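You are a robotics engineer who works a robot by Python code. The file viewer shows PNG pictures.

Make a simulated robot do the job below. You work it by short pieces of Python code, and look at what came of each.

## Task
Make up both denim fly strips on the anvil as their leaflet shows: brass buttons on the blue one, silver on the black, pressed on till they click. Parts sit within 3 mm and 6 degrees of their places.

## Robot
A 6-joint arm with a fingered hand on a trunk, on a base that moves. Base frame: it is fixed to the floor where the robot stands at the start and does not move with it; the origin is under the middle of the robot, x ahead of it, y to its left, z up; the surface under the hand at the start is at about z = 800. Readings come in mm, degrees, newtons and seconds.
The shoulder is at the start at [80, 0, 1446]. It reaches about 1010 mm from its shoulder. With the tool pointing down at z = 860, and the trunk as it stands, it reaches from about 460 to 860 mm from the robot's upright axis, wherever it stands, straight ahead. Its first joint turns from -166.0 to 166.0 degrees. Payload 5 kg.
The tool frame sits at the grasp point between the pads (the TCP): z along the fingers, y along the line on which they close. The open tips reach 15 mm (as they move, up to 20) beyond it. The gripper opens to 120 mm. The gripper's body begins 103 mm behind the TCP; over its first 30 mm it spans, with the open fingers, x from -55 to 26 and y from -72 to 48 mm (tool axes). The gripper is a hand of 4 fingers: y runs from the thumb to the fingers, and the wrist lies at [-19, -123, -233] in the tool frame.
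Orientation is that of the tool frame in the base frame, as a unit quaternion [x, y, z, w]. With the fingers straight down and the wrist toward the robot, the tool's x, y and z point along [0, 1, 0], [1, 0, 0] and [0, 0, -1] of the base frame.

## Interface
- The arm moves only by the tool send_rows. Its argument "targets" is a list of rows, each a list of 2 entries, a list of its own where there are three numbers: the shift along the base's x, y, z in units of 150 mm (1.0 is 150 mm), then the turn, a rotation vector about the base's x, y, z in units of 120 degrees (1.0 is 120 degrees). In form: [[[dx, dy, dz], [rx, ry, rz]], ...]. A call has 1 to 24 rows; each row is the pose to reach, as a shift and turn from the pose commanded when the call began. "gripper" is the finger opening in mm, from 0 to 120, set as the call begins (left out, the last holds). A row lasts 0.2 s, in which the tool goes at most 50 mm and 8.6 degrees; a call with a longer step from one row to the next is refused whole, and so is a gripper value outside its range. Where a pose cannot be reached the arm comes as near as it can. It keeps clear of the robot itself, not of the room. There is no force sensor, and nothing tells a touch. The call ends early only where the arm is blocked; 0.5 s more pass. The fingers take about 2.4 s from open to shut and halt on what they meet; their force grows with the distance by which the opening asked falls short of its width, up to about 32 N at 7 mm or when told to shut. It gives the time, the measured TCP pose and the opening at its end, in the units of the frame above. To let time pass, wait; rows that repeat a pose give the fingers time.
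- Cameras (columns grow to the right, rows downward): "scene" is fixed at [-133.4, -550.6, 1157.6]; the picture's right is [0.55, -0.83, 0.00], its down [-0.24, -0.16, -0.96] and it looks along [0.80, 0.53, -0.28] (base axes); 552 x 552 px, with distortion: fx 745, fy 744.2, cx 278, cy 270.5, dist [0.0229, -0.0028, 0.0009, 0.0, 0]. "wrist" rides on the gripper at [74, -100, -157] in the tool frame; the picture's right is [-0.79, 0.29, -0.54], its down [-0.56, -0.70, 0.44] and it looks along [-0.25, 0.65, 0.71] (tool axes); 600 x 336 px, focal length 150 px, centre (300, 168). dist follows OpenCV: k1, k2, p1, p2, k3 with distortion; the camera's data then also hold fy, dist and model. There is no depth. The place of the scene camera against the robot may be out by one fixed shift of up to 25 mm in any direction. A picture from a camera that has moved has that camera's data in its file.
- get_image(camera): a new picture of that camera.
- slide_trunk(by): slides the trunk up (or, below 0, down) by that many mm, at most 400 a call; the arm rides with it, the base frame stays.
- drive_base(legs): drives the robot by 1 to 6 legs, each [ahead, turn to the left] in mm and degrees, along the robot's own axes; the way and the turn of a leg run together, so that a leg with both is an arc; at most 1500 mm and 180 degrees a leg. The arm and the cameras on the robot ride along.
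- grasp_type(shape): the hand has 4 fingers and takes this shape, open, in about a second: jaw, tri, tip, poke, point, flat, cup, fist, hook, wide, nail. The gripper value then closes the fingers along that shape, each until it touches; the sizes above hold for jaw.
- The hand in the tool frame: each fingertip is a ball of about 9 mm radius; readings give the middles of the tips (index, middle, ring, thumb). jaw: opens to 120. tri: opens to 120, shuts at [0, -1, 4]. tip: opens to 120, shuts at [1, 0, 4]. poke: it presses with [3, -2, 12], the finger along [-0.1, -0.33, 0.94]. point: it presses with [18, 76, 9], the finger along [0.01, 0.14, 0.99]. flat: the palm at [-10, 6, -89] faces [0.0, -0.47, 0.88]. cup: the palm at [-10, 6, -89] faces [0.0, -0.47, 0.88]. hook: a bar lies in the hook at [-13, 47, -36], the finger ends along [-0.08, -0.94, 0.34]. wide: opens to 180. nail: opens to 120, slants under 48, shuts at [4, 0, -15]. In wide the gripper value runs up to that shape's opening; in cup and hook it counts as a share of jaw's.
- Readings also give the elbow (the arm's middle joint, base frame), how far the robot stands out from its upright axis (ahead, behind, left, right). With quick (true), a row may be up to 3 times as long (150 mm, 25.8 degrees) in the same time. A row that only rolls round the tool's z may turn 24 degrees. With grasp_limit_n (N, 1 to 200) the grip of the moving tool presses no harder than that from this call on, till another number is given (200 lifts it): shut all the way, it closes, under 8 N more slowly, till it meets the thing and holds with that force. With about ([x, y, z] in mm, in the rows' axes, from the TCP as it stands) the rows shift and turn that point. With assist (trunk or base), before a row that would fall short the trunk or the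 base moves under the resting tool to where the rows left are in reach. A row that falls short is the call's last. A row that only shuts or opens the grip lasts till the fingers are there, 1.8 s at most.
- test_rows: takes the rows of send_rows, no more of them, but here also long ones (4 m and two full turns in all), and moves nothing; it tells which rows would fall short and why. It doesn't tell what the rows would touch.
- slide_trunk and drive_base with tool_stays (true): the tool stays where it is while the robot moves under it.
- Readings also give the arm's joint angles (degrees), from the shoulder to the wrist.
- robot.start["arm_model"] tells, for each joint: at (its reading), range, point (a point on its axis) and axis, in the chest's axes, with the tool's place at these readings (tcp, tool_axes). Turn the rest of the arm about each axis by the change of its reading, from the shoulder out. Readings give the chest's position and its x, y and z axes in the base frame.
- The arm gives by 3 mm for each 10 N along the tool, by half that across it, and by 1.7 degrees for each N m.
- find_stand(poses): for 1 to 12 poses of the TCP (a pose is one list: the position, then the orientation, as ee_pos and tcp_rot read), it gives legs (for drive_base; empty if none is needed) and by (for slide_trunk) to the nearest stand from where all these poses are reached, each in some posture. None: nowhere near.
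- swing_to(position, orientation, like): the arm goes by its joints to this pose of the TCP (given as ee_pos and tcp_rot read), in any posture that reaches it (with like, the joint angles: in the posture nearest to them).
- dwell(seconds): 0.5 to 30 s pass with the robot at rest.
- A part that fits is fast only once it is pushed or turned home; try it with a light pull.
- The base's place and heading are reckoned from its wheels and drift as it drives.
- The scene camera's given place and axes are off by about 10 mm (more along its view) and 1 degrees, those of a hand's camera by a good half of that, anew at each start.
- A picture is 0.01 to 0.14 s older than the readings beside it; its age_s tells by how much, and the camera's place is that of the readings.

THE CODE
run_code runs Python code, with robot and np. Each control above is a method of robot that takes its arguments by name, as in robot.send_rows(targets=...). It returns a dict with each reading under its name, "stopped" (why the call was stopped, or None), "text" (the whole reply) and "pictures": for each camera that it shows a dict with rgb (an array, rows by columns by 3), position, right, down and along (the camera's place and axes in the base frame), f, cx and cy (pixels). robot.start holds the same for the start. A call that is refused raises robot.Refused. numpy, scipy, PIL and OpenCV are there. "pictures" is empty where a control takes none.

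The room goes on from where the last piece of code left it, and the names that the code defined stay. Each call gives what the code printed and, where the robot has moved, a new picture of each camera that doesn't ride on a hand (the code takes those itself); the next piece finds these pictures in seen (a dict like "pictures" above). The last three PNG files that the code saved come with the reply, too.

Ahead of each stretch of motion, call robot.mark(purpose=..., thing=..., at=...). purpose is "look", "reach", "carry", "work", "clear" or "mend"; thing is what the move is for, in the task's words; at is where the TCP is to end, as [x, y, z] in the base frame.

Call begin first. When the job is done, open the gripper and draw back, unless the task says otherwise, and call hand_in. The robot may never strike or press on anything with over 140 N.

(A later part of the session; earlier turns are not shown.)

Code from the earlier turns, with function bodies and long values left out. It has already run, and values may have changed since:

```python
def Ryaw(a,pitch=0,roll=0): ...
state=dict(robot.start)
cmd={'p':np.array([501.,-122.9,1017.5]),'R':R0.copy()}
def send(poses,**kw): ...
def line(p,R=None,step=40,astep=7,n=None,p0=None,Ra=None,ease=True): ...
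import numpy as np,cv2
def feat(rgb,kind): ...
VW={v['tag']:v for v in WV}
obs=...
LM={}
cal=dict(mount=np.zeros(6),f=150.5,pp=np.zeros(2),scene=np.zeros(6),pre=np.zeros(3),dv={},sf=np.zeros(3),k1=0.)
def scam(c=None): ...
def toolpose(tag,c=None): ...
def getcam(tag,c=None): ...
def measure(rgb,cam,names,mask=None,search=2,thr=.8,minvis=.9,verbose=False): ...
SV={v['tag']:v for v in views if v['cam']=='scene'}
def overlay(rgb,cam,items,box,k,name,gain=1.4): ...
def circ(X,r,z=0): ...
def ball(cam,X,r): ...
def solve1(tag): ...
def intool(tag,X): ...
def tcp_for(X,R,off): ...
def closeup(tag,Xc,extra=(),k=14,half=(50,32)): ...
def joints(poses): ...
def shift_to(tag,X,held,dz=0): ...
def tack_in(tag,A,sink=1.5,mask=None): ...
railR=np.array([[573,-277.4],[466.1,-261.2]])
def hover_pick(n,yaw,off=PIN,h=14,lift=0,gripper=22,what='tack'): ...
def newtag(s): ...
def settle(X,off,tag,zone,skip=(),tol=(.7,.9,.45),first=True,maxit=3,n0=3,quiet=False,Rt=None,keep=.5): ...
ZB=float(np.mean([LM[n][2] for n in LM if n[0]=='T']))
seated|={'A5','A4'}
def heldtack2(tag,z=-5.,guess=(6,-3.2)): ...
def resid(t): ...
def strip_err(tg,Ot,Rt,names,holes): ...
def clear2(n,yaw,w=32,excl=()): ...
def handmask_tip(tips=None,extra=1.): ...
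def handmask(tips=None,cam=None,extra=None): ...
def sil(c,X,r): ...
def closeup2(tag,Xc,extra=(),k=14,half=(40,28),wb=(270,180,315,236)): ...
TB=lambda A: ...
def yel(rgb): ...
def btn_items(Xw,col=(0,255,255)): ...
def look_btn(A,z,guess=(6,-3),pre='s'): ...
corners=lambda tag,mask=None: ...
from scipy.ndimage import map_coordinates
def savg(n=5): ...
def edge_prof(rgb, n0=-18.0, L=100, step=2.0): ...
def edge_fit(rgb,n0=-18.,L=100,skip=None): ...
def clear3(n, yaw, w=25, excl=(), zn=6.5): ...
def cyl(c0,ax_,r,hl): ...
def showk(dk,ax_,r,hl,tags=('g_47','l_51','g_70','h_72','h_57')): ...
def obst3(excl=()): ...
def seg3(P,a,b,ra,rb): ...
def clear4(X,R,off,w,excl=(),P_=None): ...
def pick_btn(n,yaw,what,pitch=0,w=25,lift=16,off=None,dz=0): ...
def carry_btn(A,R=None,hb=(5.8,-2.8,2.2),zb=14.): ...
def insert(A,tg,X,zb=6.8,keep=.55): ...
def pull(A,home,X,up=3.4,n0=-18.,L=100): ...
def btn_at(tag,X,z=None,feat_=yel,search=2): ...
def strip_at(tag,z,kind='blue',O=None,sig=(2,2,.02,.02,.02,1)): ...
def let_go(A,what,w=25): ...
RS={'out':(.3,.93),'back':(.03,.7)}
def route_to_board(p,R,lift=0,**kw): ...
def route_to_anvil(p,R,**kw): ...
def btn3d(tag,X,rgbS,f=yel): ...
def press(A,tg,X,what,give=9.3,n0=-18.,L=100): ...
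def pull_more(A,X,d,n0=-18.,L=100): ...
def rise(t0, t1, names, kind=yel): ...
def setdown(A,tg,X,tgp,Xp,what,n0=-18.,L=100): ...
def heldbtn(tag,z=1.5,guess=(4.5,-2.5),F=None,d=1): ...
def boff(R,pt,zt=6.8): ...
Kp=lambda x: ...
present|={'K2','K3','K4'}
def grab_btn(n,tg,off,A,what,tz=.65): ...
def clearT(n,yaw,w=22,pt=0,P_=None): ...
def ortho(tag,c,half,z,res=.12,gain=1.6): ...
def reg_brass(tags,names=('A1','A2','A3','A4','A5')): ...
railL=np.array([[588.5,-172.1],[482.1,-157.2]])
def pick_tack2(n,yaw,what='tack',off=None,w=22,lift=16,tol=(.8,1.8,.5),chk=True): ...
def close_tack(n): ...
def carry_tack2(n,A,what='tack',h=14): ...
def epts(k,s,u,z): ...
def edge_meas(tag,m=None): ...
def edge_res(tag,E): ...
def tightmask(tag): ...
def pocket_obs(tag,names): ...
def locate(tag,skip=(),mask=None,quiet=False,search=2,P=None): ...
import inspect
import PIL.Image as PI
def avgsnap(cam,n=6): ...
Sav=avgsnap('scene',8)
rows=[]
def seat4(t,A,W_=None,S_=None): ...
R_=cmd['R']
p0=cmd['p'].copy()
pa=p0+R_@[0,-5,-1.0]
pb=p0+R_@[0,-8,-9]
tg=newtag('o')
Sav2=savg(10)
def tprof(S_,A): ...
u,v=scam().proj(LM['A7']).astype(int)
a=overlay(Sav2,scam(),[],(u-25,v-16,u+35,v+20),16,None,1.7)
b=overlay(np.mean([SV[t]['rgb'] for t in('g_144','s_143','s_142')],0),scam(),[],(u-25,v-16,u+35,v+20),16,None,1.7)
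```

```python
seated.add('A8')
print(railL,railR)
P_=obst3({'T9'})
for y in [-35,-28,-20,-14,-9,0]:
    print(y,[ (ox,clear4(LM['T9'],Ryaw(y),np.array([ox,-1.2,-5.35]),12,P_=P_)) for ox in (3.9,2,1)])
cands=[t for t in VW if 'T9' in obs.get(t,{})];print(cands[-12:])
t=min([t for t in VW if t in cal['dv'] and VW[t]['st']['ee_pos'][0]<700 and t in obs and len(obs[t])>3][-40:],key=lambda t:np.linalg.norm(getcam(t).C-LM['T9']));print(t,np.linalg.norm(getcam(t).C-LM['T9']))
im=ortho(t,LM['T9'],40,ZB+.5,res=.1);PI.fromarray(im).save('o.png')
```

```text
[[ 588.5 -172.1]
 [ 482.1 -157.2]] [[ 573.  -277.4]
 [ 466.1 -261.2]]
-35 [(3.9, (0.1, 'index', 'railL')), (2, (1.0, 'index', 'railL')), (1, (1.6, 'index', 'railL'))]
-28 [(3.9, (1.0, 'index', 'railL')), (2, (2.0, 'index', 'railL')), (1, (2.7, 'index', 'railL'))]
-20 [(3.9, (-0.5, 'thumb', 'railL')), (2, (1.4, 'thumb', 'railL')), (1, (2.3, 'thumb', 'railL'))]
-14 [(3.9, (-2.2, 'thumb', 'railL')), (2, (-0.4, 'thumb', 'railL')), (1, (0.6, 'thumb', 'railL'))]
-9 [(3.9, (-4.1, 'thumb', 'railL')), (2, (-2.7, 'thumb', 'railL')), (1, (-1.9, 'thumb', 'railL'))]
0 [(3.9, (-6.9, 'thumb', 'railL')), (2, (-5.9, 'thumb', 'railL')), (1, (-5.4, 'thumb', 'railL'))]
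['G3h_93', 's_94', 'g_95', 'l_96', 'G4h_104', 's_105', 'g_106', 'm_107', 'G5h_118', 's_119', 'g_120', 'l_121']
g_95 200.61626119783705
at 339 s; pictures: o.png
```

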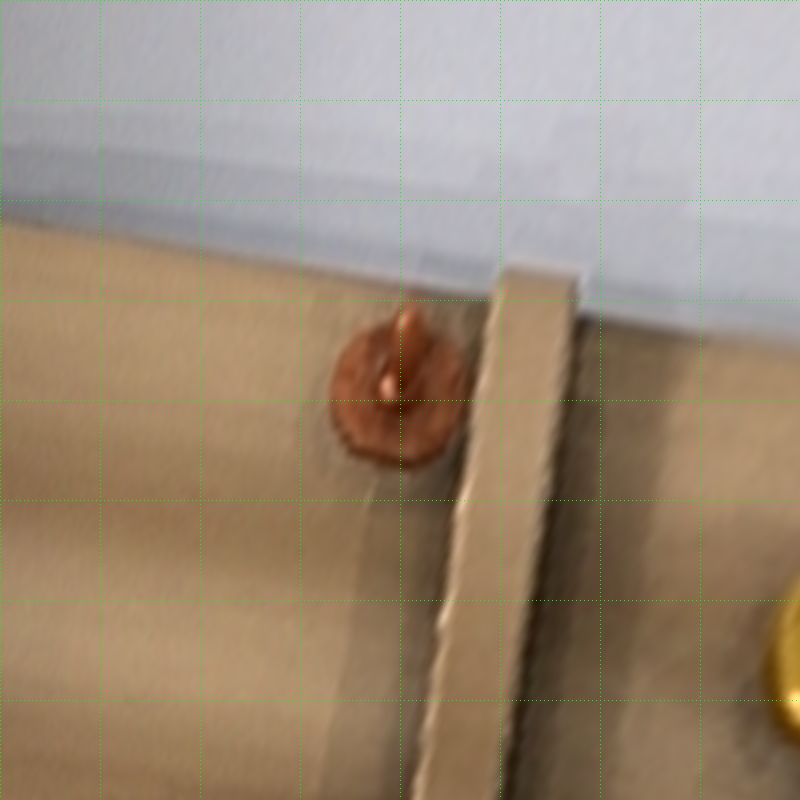

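```python
off9=np.array([2.3,-1.2,-5.35])
for y in (-26,-24,-22):print(y,clear4(LM['T9'],Ryaw(y),off9,12,P_=P_))
RS['out']=(.3,.93)
R9=Ryaw(-24);t9=tcp_for(LM['T9'],R9,off9)
ps_=route_to_board(t9+[0,0,13],R9,10);J=joints(ps_);print(np.round(J,0) if J is not None else None)
print(np.round([p for p,_ in ps_]))
```

```text
-26 (2.2, 'index', 'railL')
-24 (2.2, 'thumb', 'railL')
-22 (1.6, 'thumb', 'railL')
[[ 898.  327.  826.  -34.   10.    0.   85.  -19.  -62.   32.    0.  452.  208. 1073.]
 [ 882.  323.  844.  -34.    7.    0.   91.  -18.  -65.   31.    0.  437.  203. 1069.]
 [ 849.  310.  862.  -34.    2.    0.  100.  -17.  -69.   29.    0.  405.  191. 1063.]
 [ 820.  279.  880.  -31.   -3.    0.  108.  -15.  -72.   25.    0.  372.  178. 1059.]
 [ 796.  240.  892.  -25.   -7.    0.  114.  -12.  -73.   19.    0.  343.  170. 1059.]
 [ 776.  198.  896.  -19.  -10.    0.  118.   -8.  -72.   13.    0.  318.  169. 1061.]
 [ 760.  154.  898.  -10.  -13.    0.  121.   -4.  -71.    6.    0.  301.  175. 1062.]
 [ 746.  109.  899.   -2.  -14.    0.  122.    0.  -71.   -1.    0.  294.  184. 1063.]
 [ 732.   64.  900.    7.  -14.    0.  122.    5.  -71.   -7.    0.  295.  194. 1064.]
 [ 714.   21.  900.   16.  -14.    0.  122.    9.  -72.  -14.    0.  300.  202. 1064.]
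 [ 691.  -21.  899.   25.  -14.    0.  122.   13.  -73.  -20.    0.  307.  209. 1063.]
 [ 665.  -60.  897.   33.  -13.    0.  121.   17.  -75.  -27.    0.  316.  212. 1063.]
 [ 638.  -97.  890.   42.  -12.    0.  119.   20.  -76.  -33.    0.  327.  209. 1061.]
 [ 618. -123.  865.   47.  -11.    0.  114.   23.  -73.  -39.    0.  334.  206. 1061.]
 [ 603. -140.  843.   51.  -10.    0.  109.   25.  -71.  -43.    0.  339.  202. 1060.]
 [ 592. -154.  828.   54.   -9.    0.  106.   26.  -70.  -47.    0.  343.  196. 1060.]
 [ 586. -161.  820.   56.   -8.    0.  104.   27.  -70.  -49.    0.  346.  191. 1060.]
 [ 584. -163.  818.   56.   -8.    0.  103.   27.  -70.  -50.    0.  346.  190. 1059.]]
[[ 898.  327.  826.]
 [ 882.  323.  844.]
 [ 849.  310.  862.]
 [ 820.  279.  880.]
 [ 796.  240.  892.]
 [ 776.  198.  896.]
 [ 760.  154.  898.]
 [ 746.  109.  899.]
 [ 732.   64.  900.]
 [ 714.   21.  900.]
 [ 691.  -21.  899.]
 [ 665.  -60.  897.]
 [ 638.  -97.  890.]
 [ 618. -123.  865.]
 [ 603. -140.  843.]
 [ 592. -154.  828.]
 [ 586. -161.  820.]
 [ 584. -163.  818.]]
at 339 s; pictures: none, as the robot has not moved
```

```python
hover_pick('T9',-24,off9,h=13,lift=10,gripper=12,what='tack')
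closeup('T9h',LM['T9'],k=12)
print(resid('T9h'))
```

```text
18 rows
T9h n 2 rms 0.03 p [ 585.29 -164.19  817.93] err [ 0.93 -0.81  0.12] w 11.9 tips [5.1, 15.7, -13.7] [2.9, -16.8, -16.3]
T9 in tool [ 2.6 -2.4  7.8]
{'K2': [0.03, -0.01], 'V2': [-0.06, 0.0]}
at 343 s; pictures: scene, c_T9h.png
```

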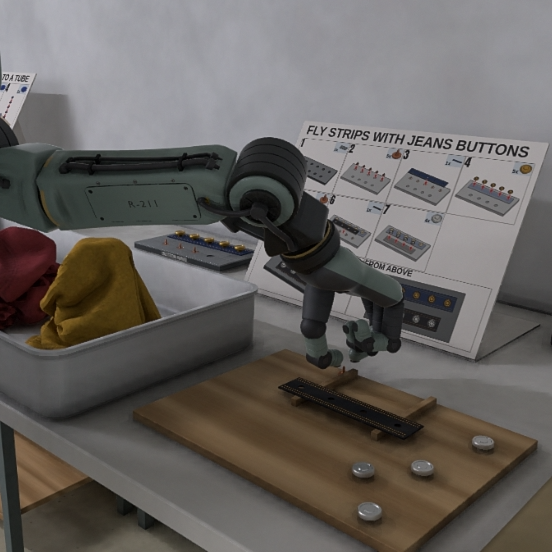

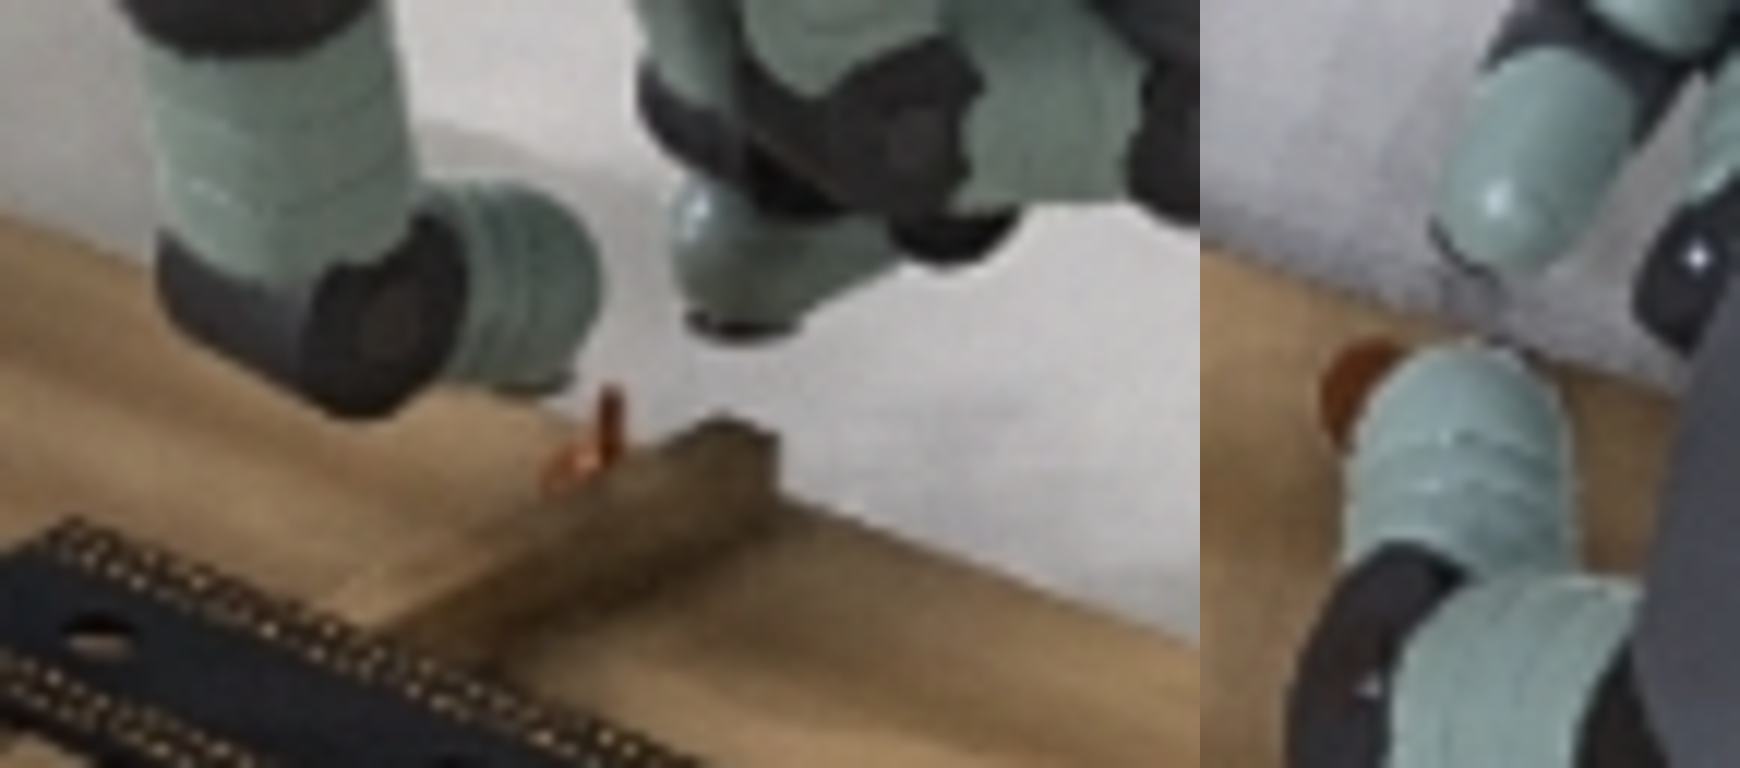

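```python
tg='T9h';c=getcam(tg);p,R=toolpose(tg)
it=[(circ(LM['T9']+[0,0,1.],6.5),(0,255,0))]+[(circ(LM[k],3),(255,255,0)) for k in('K1','K2','K3','K4')]+[(circ(LM[k]+[0,0,9],10),(0,255,255)) for k in('V1','V2','V3','V4')]
overlay(VW[tg]['rgb'],c,it,(0,0,600,336),3,'w.png',1.5)
u,v=c.proj(LM['T9']).astype(int)
a=overlay(VW[tg]['rgb'],c,it[:1],(u-20,v-25,u+30,v+25),14,None,1.6)
ft=np.array(VW[tg]['st']['fingertips']);sc=scam();u,v=sc.proj(LM['T9']).astype(int)
it2=[(ball(p+R@ft[0],9,sc) if False else p+R@ft[0],(0,255,0)),(p+R@ft[3],(0,255,0)),(LM['T9']+[0,0,11],(255,255,0)),(circ(LM['T9'],6.5),(255,255,0))]
b=overlay(savg(4),sc,it2,(u-25,v-35,u+25,v+15),14,None,1.6)
PI.fromarray(np.hstack([a,b])).save('o.png')
print(tack_in(tg,'T9',sink=0))
```

```text
(array([9.6, 0.2, 0. ]), np.float64(0.58), np.float64(0.99))
at 343 s; pictures: w.png, o.png
```

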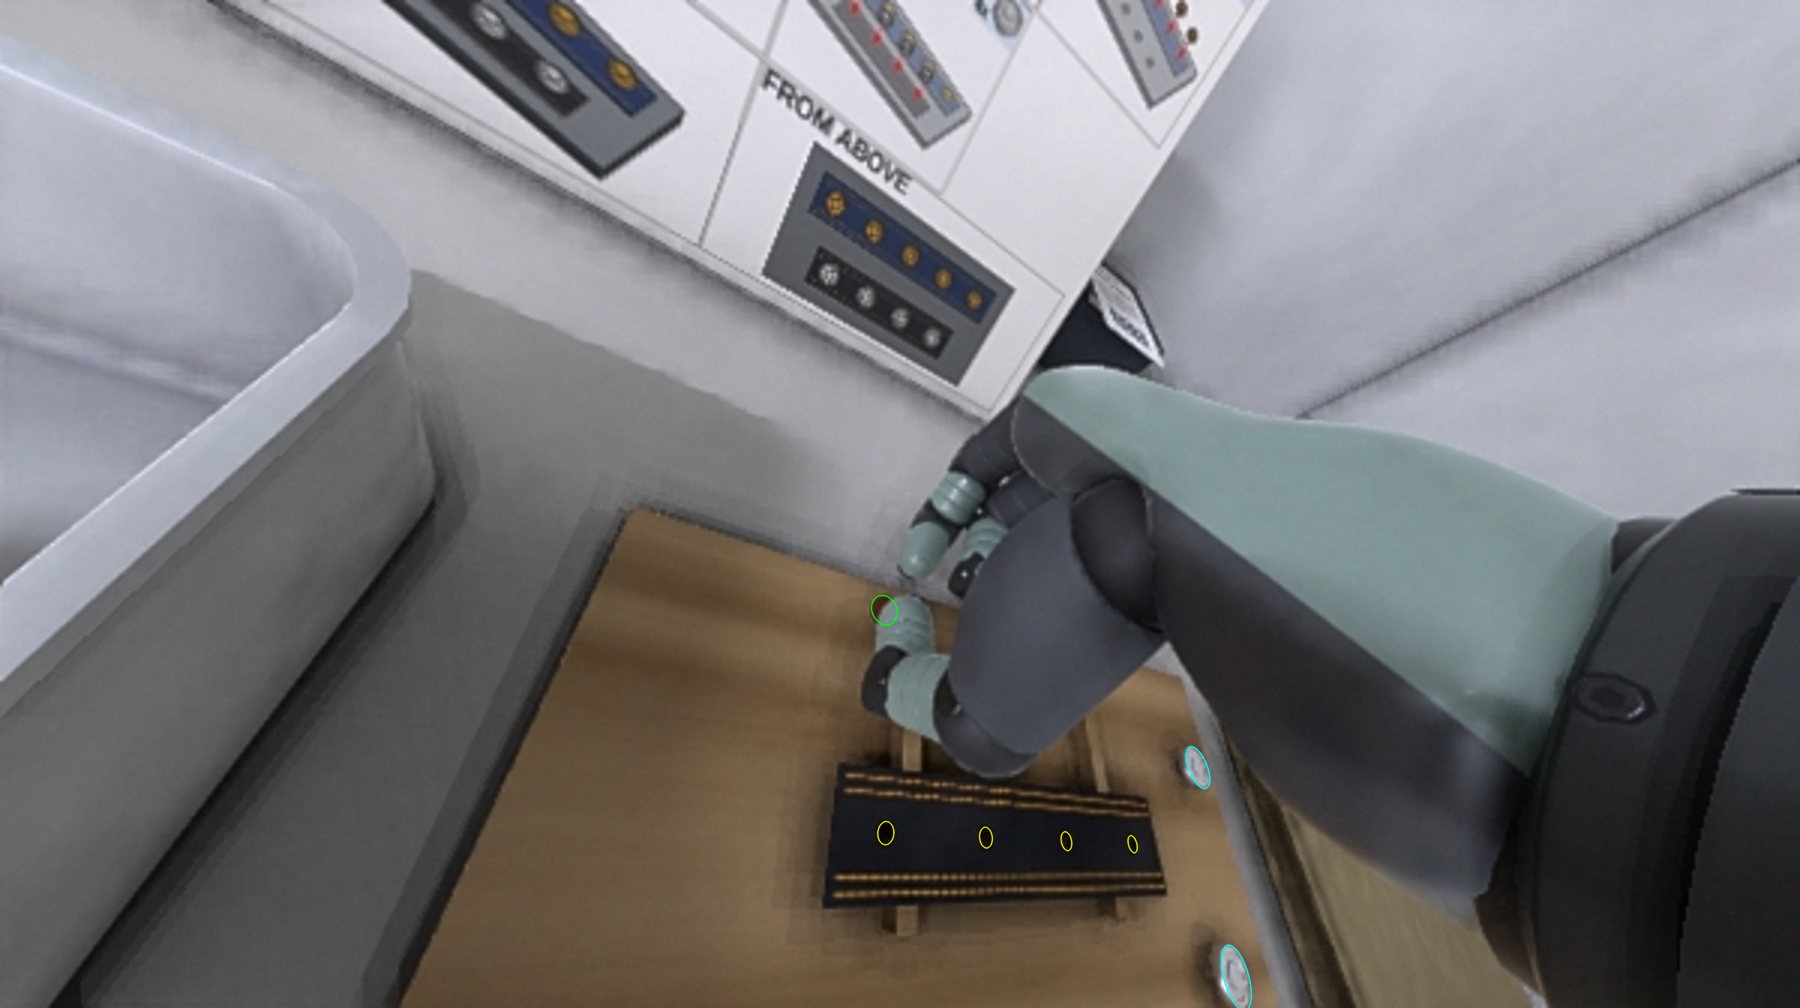

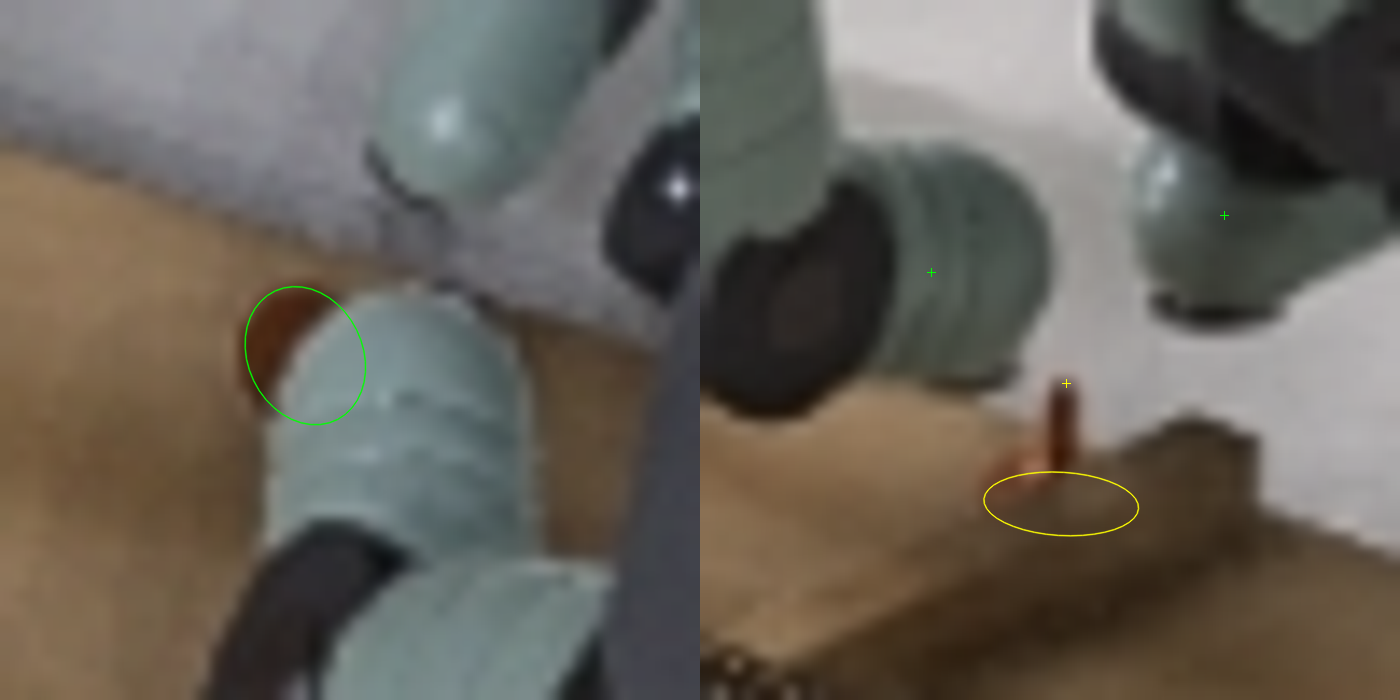

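```python
off9=np.array([2.1,-1.5,-5.35])
d=shift_to('T9h',LM['T9'],off9+[0,0,3.5]);send(line(cmd['p']+d,n=2,ease=False))
tg=newtag('s');locate(tg,skip=['T9']);print(intool(tg,LM['T9']),tack_in(tg,'T9',sink=0));closeup(tg,LM['T9'],k=12)
```

```text
s_152 n 2 rms 0.12 p [ 584.22 -162.7   807.82] err [ 0.43 -0.19 -0.37] w 11.9 tips [5.1, 15.7, -13.7] [2.9, -16.8, -16.3]
[ 1.7 -0.8 -2.3] (array([11.4,  0.3,  0. ]), np.float64(0.59), np.float64(0.93))
at 344 s; pictures: scene, c_s_152.png
```

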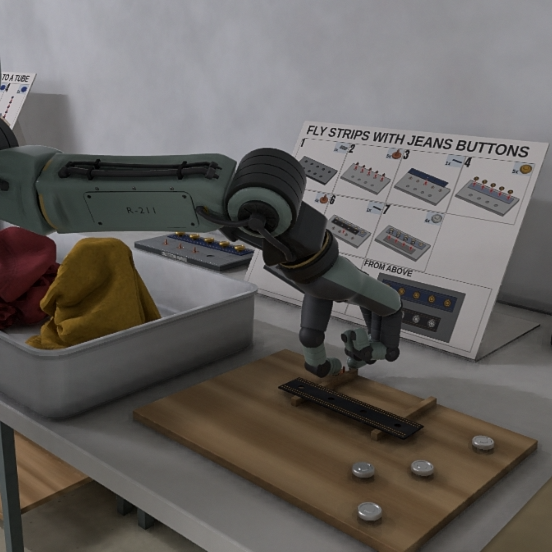

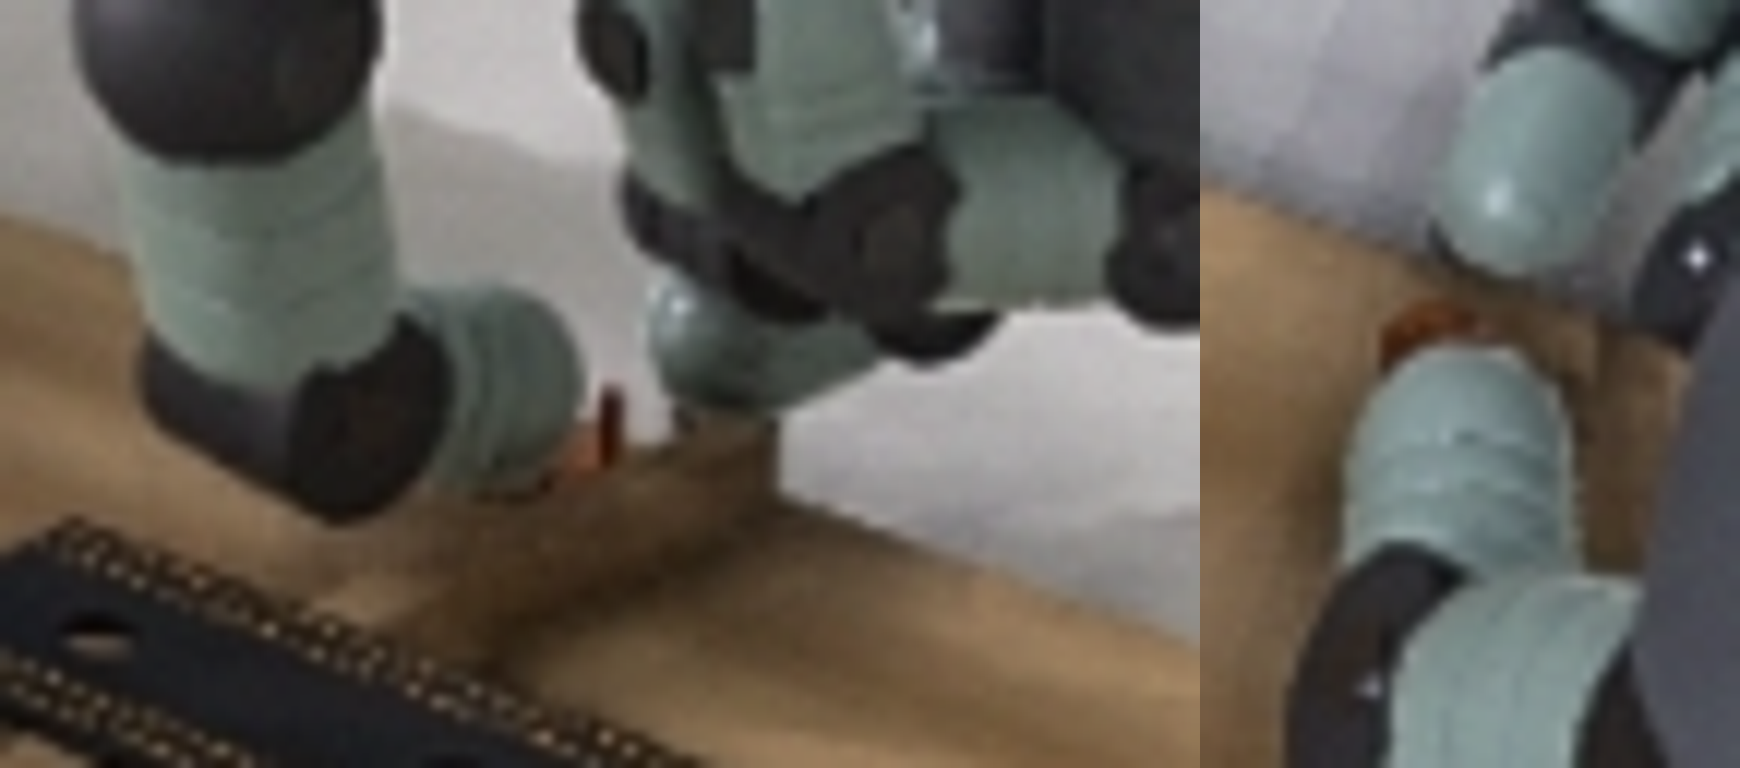

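```python
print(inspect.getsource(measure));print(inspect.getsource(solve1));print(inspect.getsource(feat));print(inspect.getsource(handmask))
print(state['ee_pos'],cmd['p'])
for t in ('s_143','g_144','T8h','T9h',tg): print(t,VW[t]['st']['ee_pos'],toolpose(t)[0],VW[t]['cmd'][0])
```

```text
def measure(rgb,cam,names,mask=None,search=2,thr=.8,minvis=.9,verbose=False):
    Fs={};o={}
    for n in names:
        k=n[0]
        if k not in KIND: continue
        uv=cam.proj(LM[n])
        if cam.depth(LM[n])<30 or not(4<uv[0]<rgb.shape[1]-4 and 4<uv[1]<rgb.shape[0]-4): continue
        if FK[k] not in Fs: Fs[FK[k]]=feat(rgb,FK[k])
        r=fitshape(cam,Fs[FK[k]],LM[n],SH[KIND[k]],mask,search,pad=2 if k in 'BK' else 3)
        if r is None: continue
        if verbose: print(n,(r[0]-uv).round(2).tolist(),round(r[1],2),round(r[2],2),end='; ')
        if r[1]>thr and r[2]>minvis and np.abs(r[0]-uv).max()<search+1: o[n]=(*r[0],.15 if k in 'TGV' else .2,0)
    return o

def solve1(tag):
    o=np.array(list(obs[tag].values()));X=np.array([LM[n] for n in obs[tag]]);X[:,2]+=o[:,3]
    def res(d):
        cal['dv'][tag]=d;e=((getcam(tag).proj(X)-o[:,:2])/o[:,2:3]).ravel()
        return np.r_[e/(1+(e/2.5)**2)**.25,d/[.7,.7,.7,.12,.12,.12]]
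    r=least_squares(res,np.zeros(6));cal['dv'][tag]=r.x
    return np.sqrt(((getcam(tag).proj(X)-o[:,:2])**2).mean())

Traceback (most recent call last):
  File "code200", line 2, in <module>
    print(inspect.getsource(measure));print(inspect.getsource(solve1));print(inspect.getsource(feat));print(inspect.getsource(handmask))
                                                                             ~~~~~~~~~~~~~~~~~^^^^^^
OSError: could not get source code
at 344 s; pictures: none, as the robot has not moved
```

```python
for t in ('T8h','s_143','g_144','T9h',tg): print(t,VW[t]['st']['ee_pos'],toolpose(t)[0],VW[t]['cmd'][0],cal['dv'][t].round(2))
Wv=avgsnap('wrist',6)
o=measure(Wv,getcam(tg),['K1','K2','K3','K4','V1','V2','V3','V4'],None,search=2,thr=.7,verbose=True);print(o.keys())
```

```text
T8h [540.6, -307.6, 817.7] [ 541.7 -308.6  818.1] [ 542.9 -307.1  817.4] [ 1.1 -0.5 -0.2  0.  -0.  -0. ]
s_143 [541.9, -306.4, 804.5] [ 542.3 -306.8  804.5] [ 543.3 -305.5  803.4] [ 0.2 -0.5 -0.4  0.  -0.  -0.1]
g_144 [541.8, -306.4, 804.5] [ 542.2 -306.8  804.5] [ 543.3 -305.5  803.4] [ 0.1 -0.5 -0.3  0.  -0.  -0.1]
T9h [584.5, -164.4, 818.7] [ 585.3 -164.2  817.9] [ 584.4 -163.4  817.8] [ 0.5  0.2 -0.8  0.1 -0.1  0. ]
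s_152 [584.2, -162.6, 807.2] [ 584.2 -162.7  807.8] [ 583.8 -162.5  808.2] [ 0.6 -0.4 -0.4  0.1 -0.1 -0. ]
K1 [-0.18, 0.43] 0.91 1.0; K2 [-0.18, 0.15] 0.88 1.0; K3 [0.69, 0.39] 0.65 1.0; K4 [0.82, 0.35] 0.6 1.0; V2 [0.01, -0.11] 0.89 0.98; V3 [0.25, 0.19] 0.68 1.0; dict_keys(['K1', 'K2', 'V2'])
at 344 s; pictures: none, as the robot has not moved
```

```python
present.add('K1')
d=shift_to(tg,LM['T9'],np.array([2.0,-1.4,-5.1]));print(d);send(line(cmd['p']+d,n=1,ease=False))
tg=newtag('s');locate(tg,skip=['T9']);print(intool(tg,LM['T9']),state['ee_pos']);closeup(tg,LM['T9'],k=12)
```

```text
[ 0.5 -0.5 -2.8]
s_153 n 2 rms 0.02 p [ 584.88 -164.39  804.54] err [ 0.63 -1.4  -0.89] w 11.9 tips [5.1, 15.7, -13.7] [2.9, -16.8, -16.3]
[ 3.  -2.1 -5.6] [583.9, -163.6, 803.9]
at 345 s; pictures: scene, c_s_153.png
```

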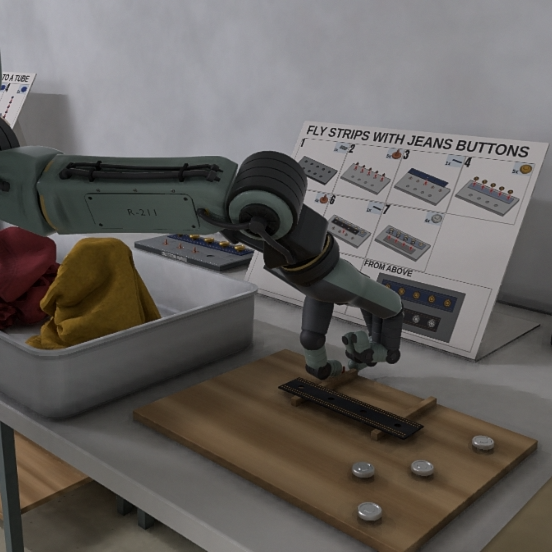

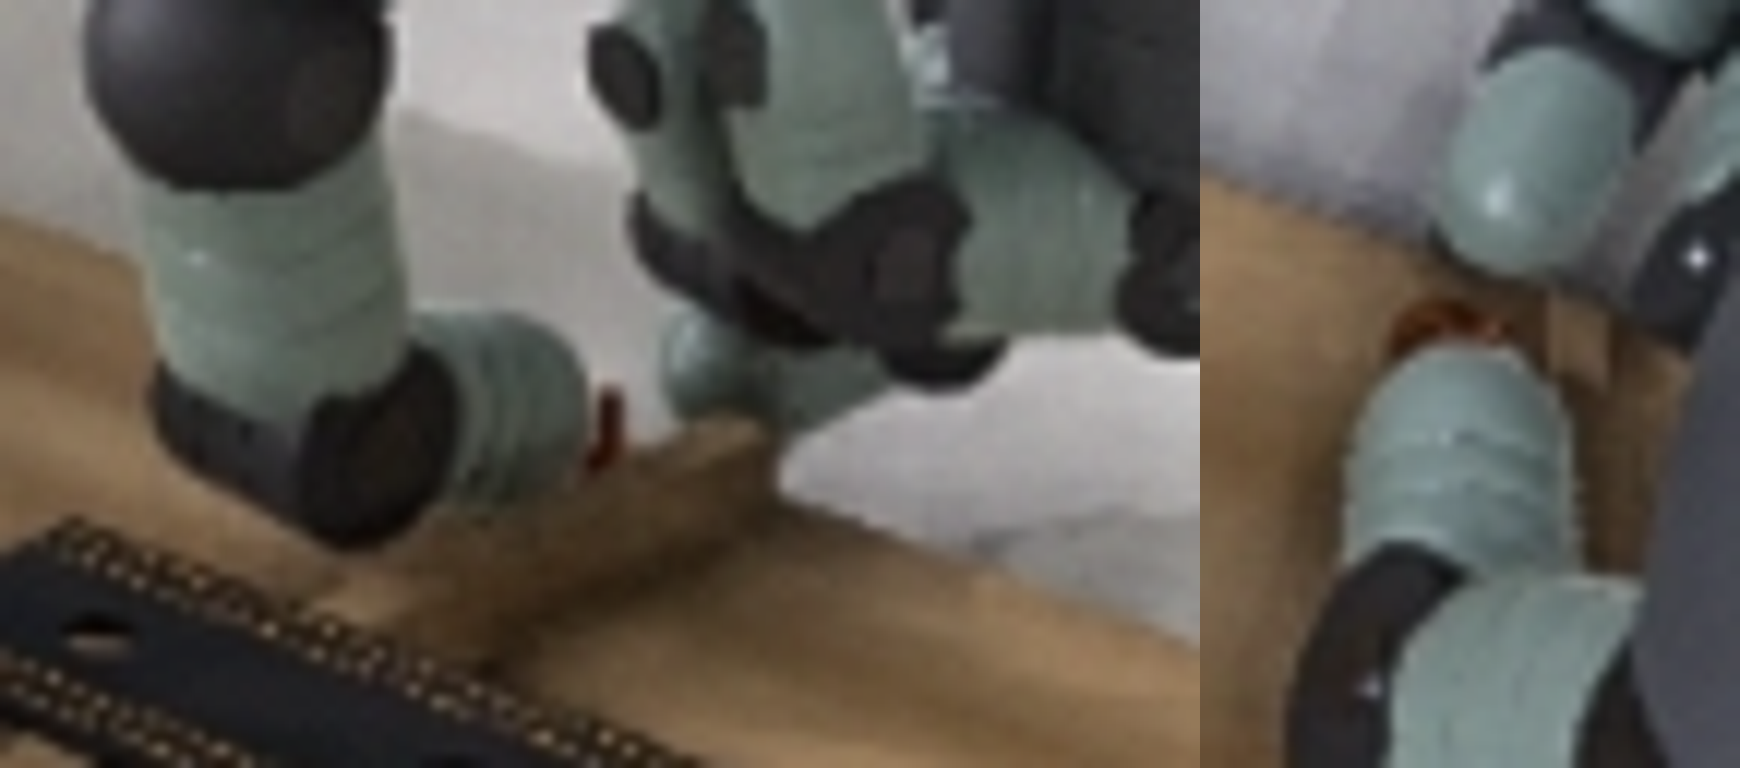

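```python
tg=close_tack('T9')
```

```text
g_154 n 3 rms 0.06 p [ 584.77 -164.04  804.81] err [ 0.52 -1.05 -0.62] w 6.4 tips [4.4, 11.7, -13.8] [2.5, -14.4, -16.6]
tack in tool [ 2.7 -1.8 -5.4]
at 346 s; pictures: scene, c_g_154.png
```

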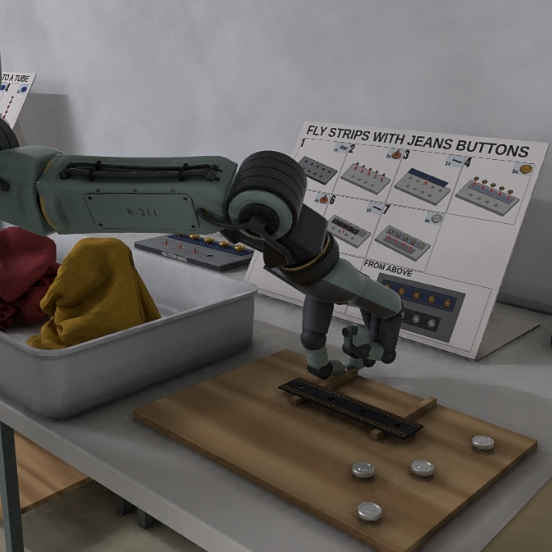

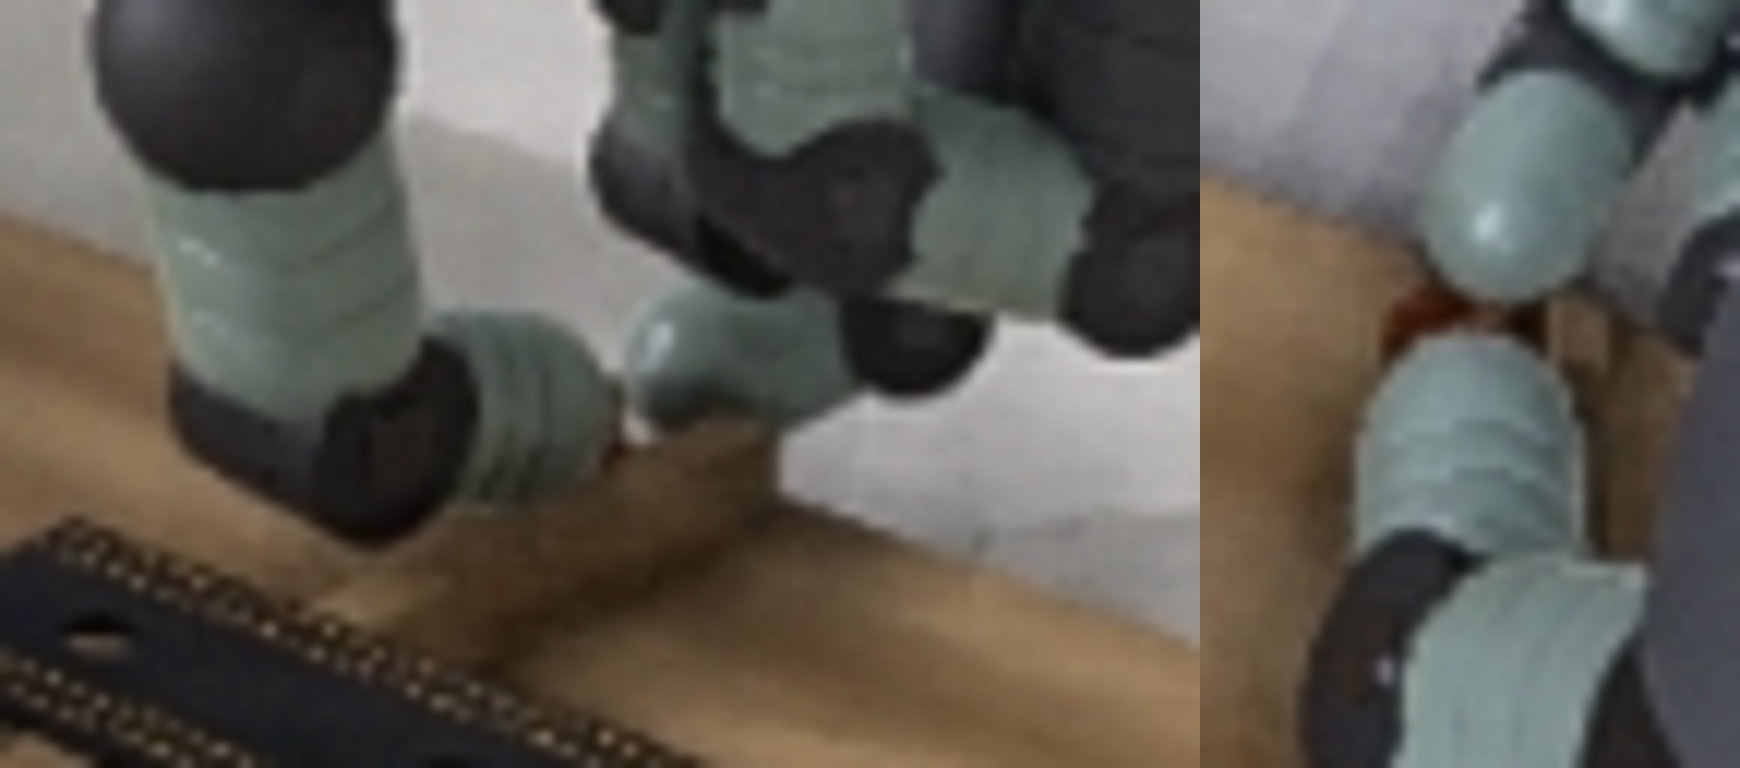

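```python
tg=carry_tack2('T9','A9')
```

```text
lifted; width 6.5 [4.4, 11.7, -13.8] [2.5, -14.4, -16.6]
h_156 n 7 rms 0.06 p [898.32 284.9  823.97] err [0.56 0.16 0.59] w 6.5 tips [4.4, 11.7, -13.8] [2.5, -14.4, -16.6]
[ 5.5 -3.7  9.2] ([3.27, 0.08, -5.0], 0.82) {'GA3': [-0.03, 0.03], 'GA1': [-0.02, -0.07], 'GA4': [0.07, -0.01], 'GA2': [0.03, 0.08], 'A8': [-0.14, -0.07], 'A6': [0.03, -0.07], 'A7': [0.04, 0.02]}
at 351 s; pictures: scene, c_l_155.png, c_h_156.png
```

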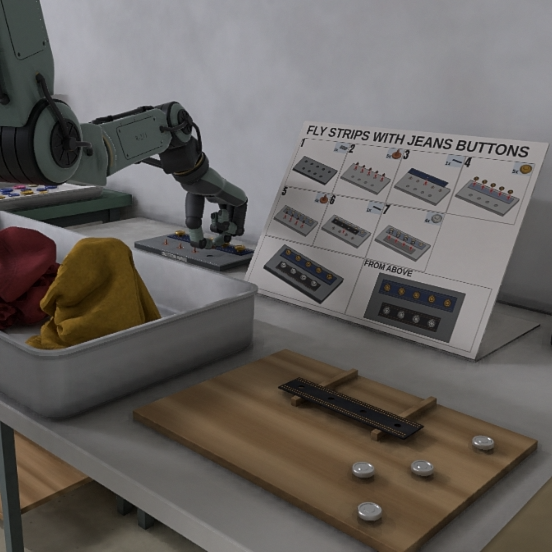

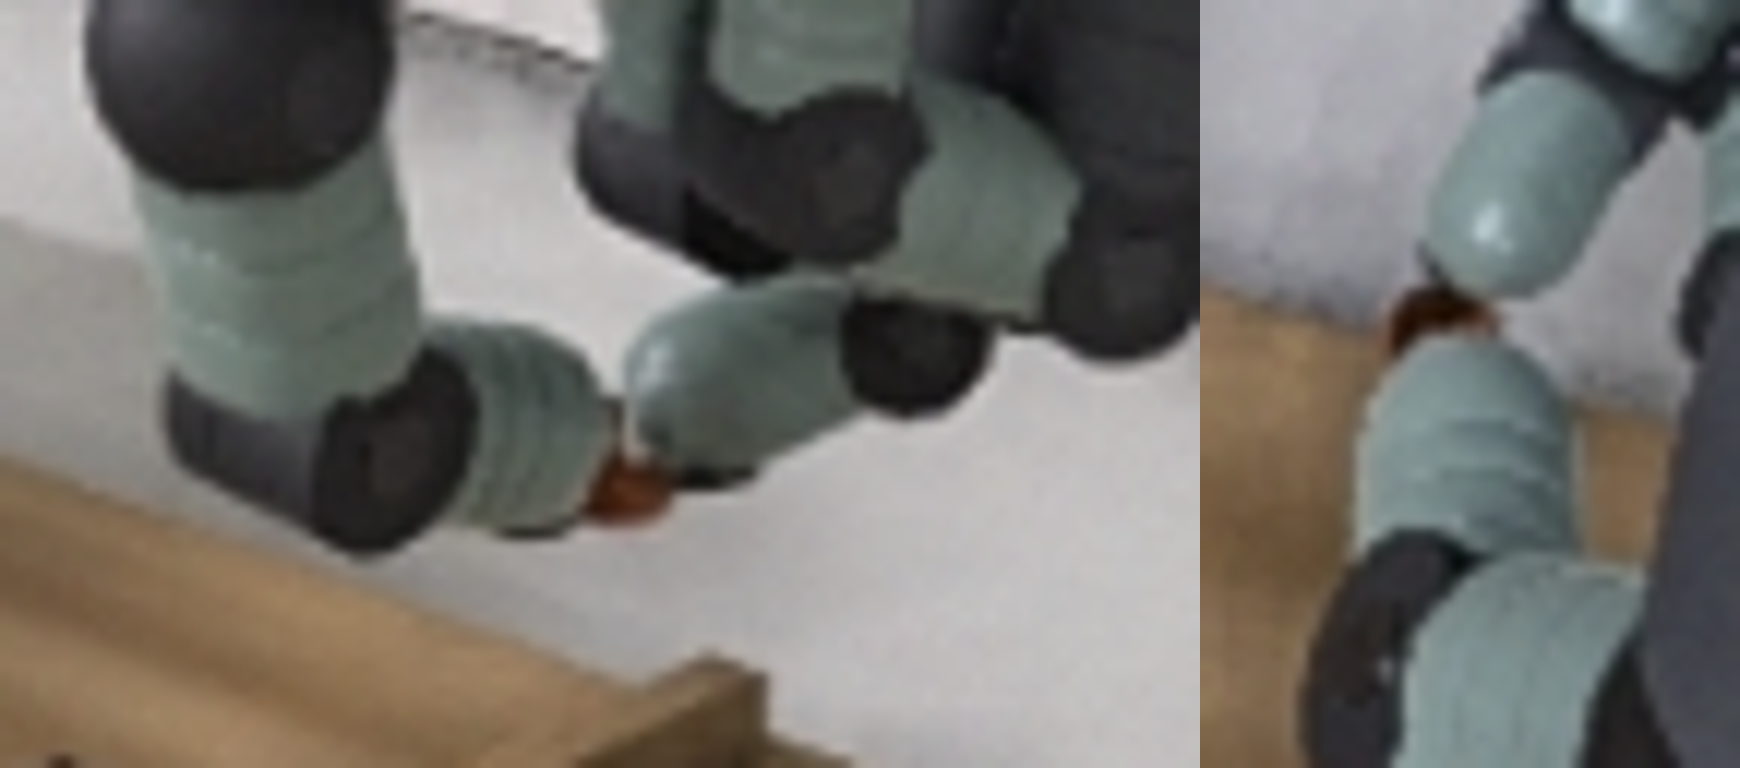

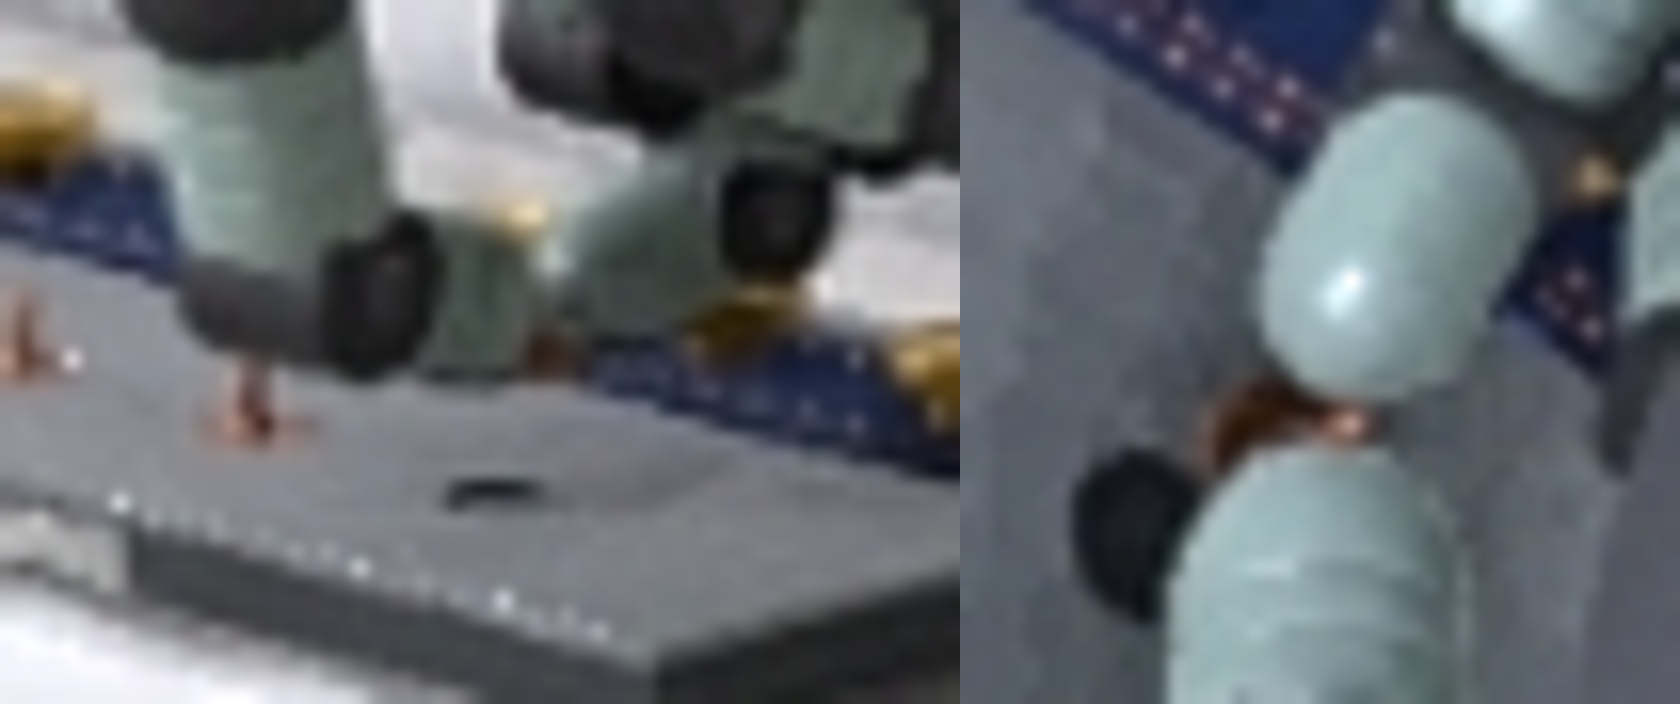

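```python
print(heldtack2('l_155'))
h1=np.array([3.3,-.15,-5]);off=np.array([h1[0],h1[1]-.1,-3.7])
tg=settle(LM['A9'],off,tg,'anvil',skip=['A9'],tol=(9,9,9),maxit=1)
print(heldtack2(tg),intool(tg,LM['A9']));closeup(tg,LM['A9'],k=16,half=(30,22))
PI.fromarray(np.vstack([seat4('s_148','A8',S_=SV['s_148']['rgb']),seat4(tg,'A9')])).save('seat.png')
```

```text
([4.28, -1.73, -5.0], 0.14)
s_157 n 7 rms 0.09 p [895.44 288.44 811.4 ] err [0.34 1.15 1.07] w 6.5 tips [4.4, 11.7, -13.8] [2.5, -14.4, -16.6]
   off by [-0.9, -0.09, 0.32]
([3.25, 0.04, -5.0], 0.85) [ 2.4 -0.3 -3.4]
at 352 s; pictures: scene, c_s_157.png, seat.png
```

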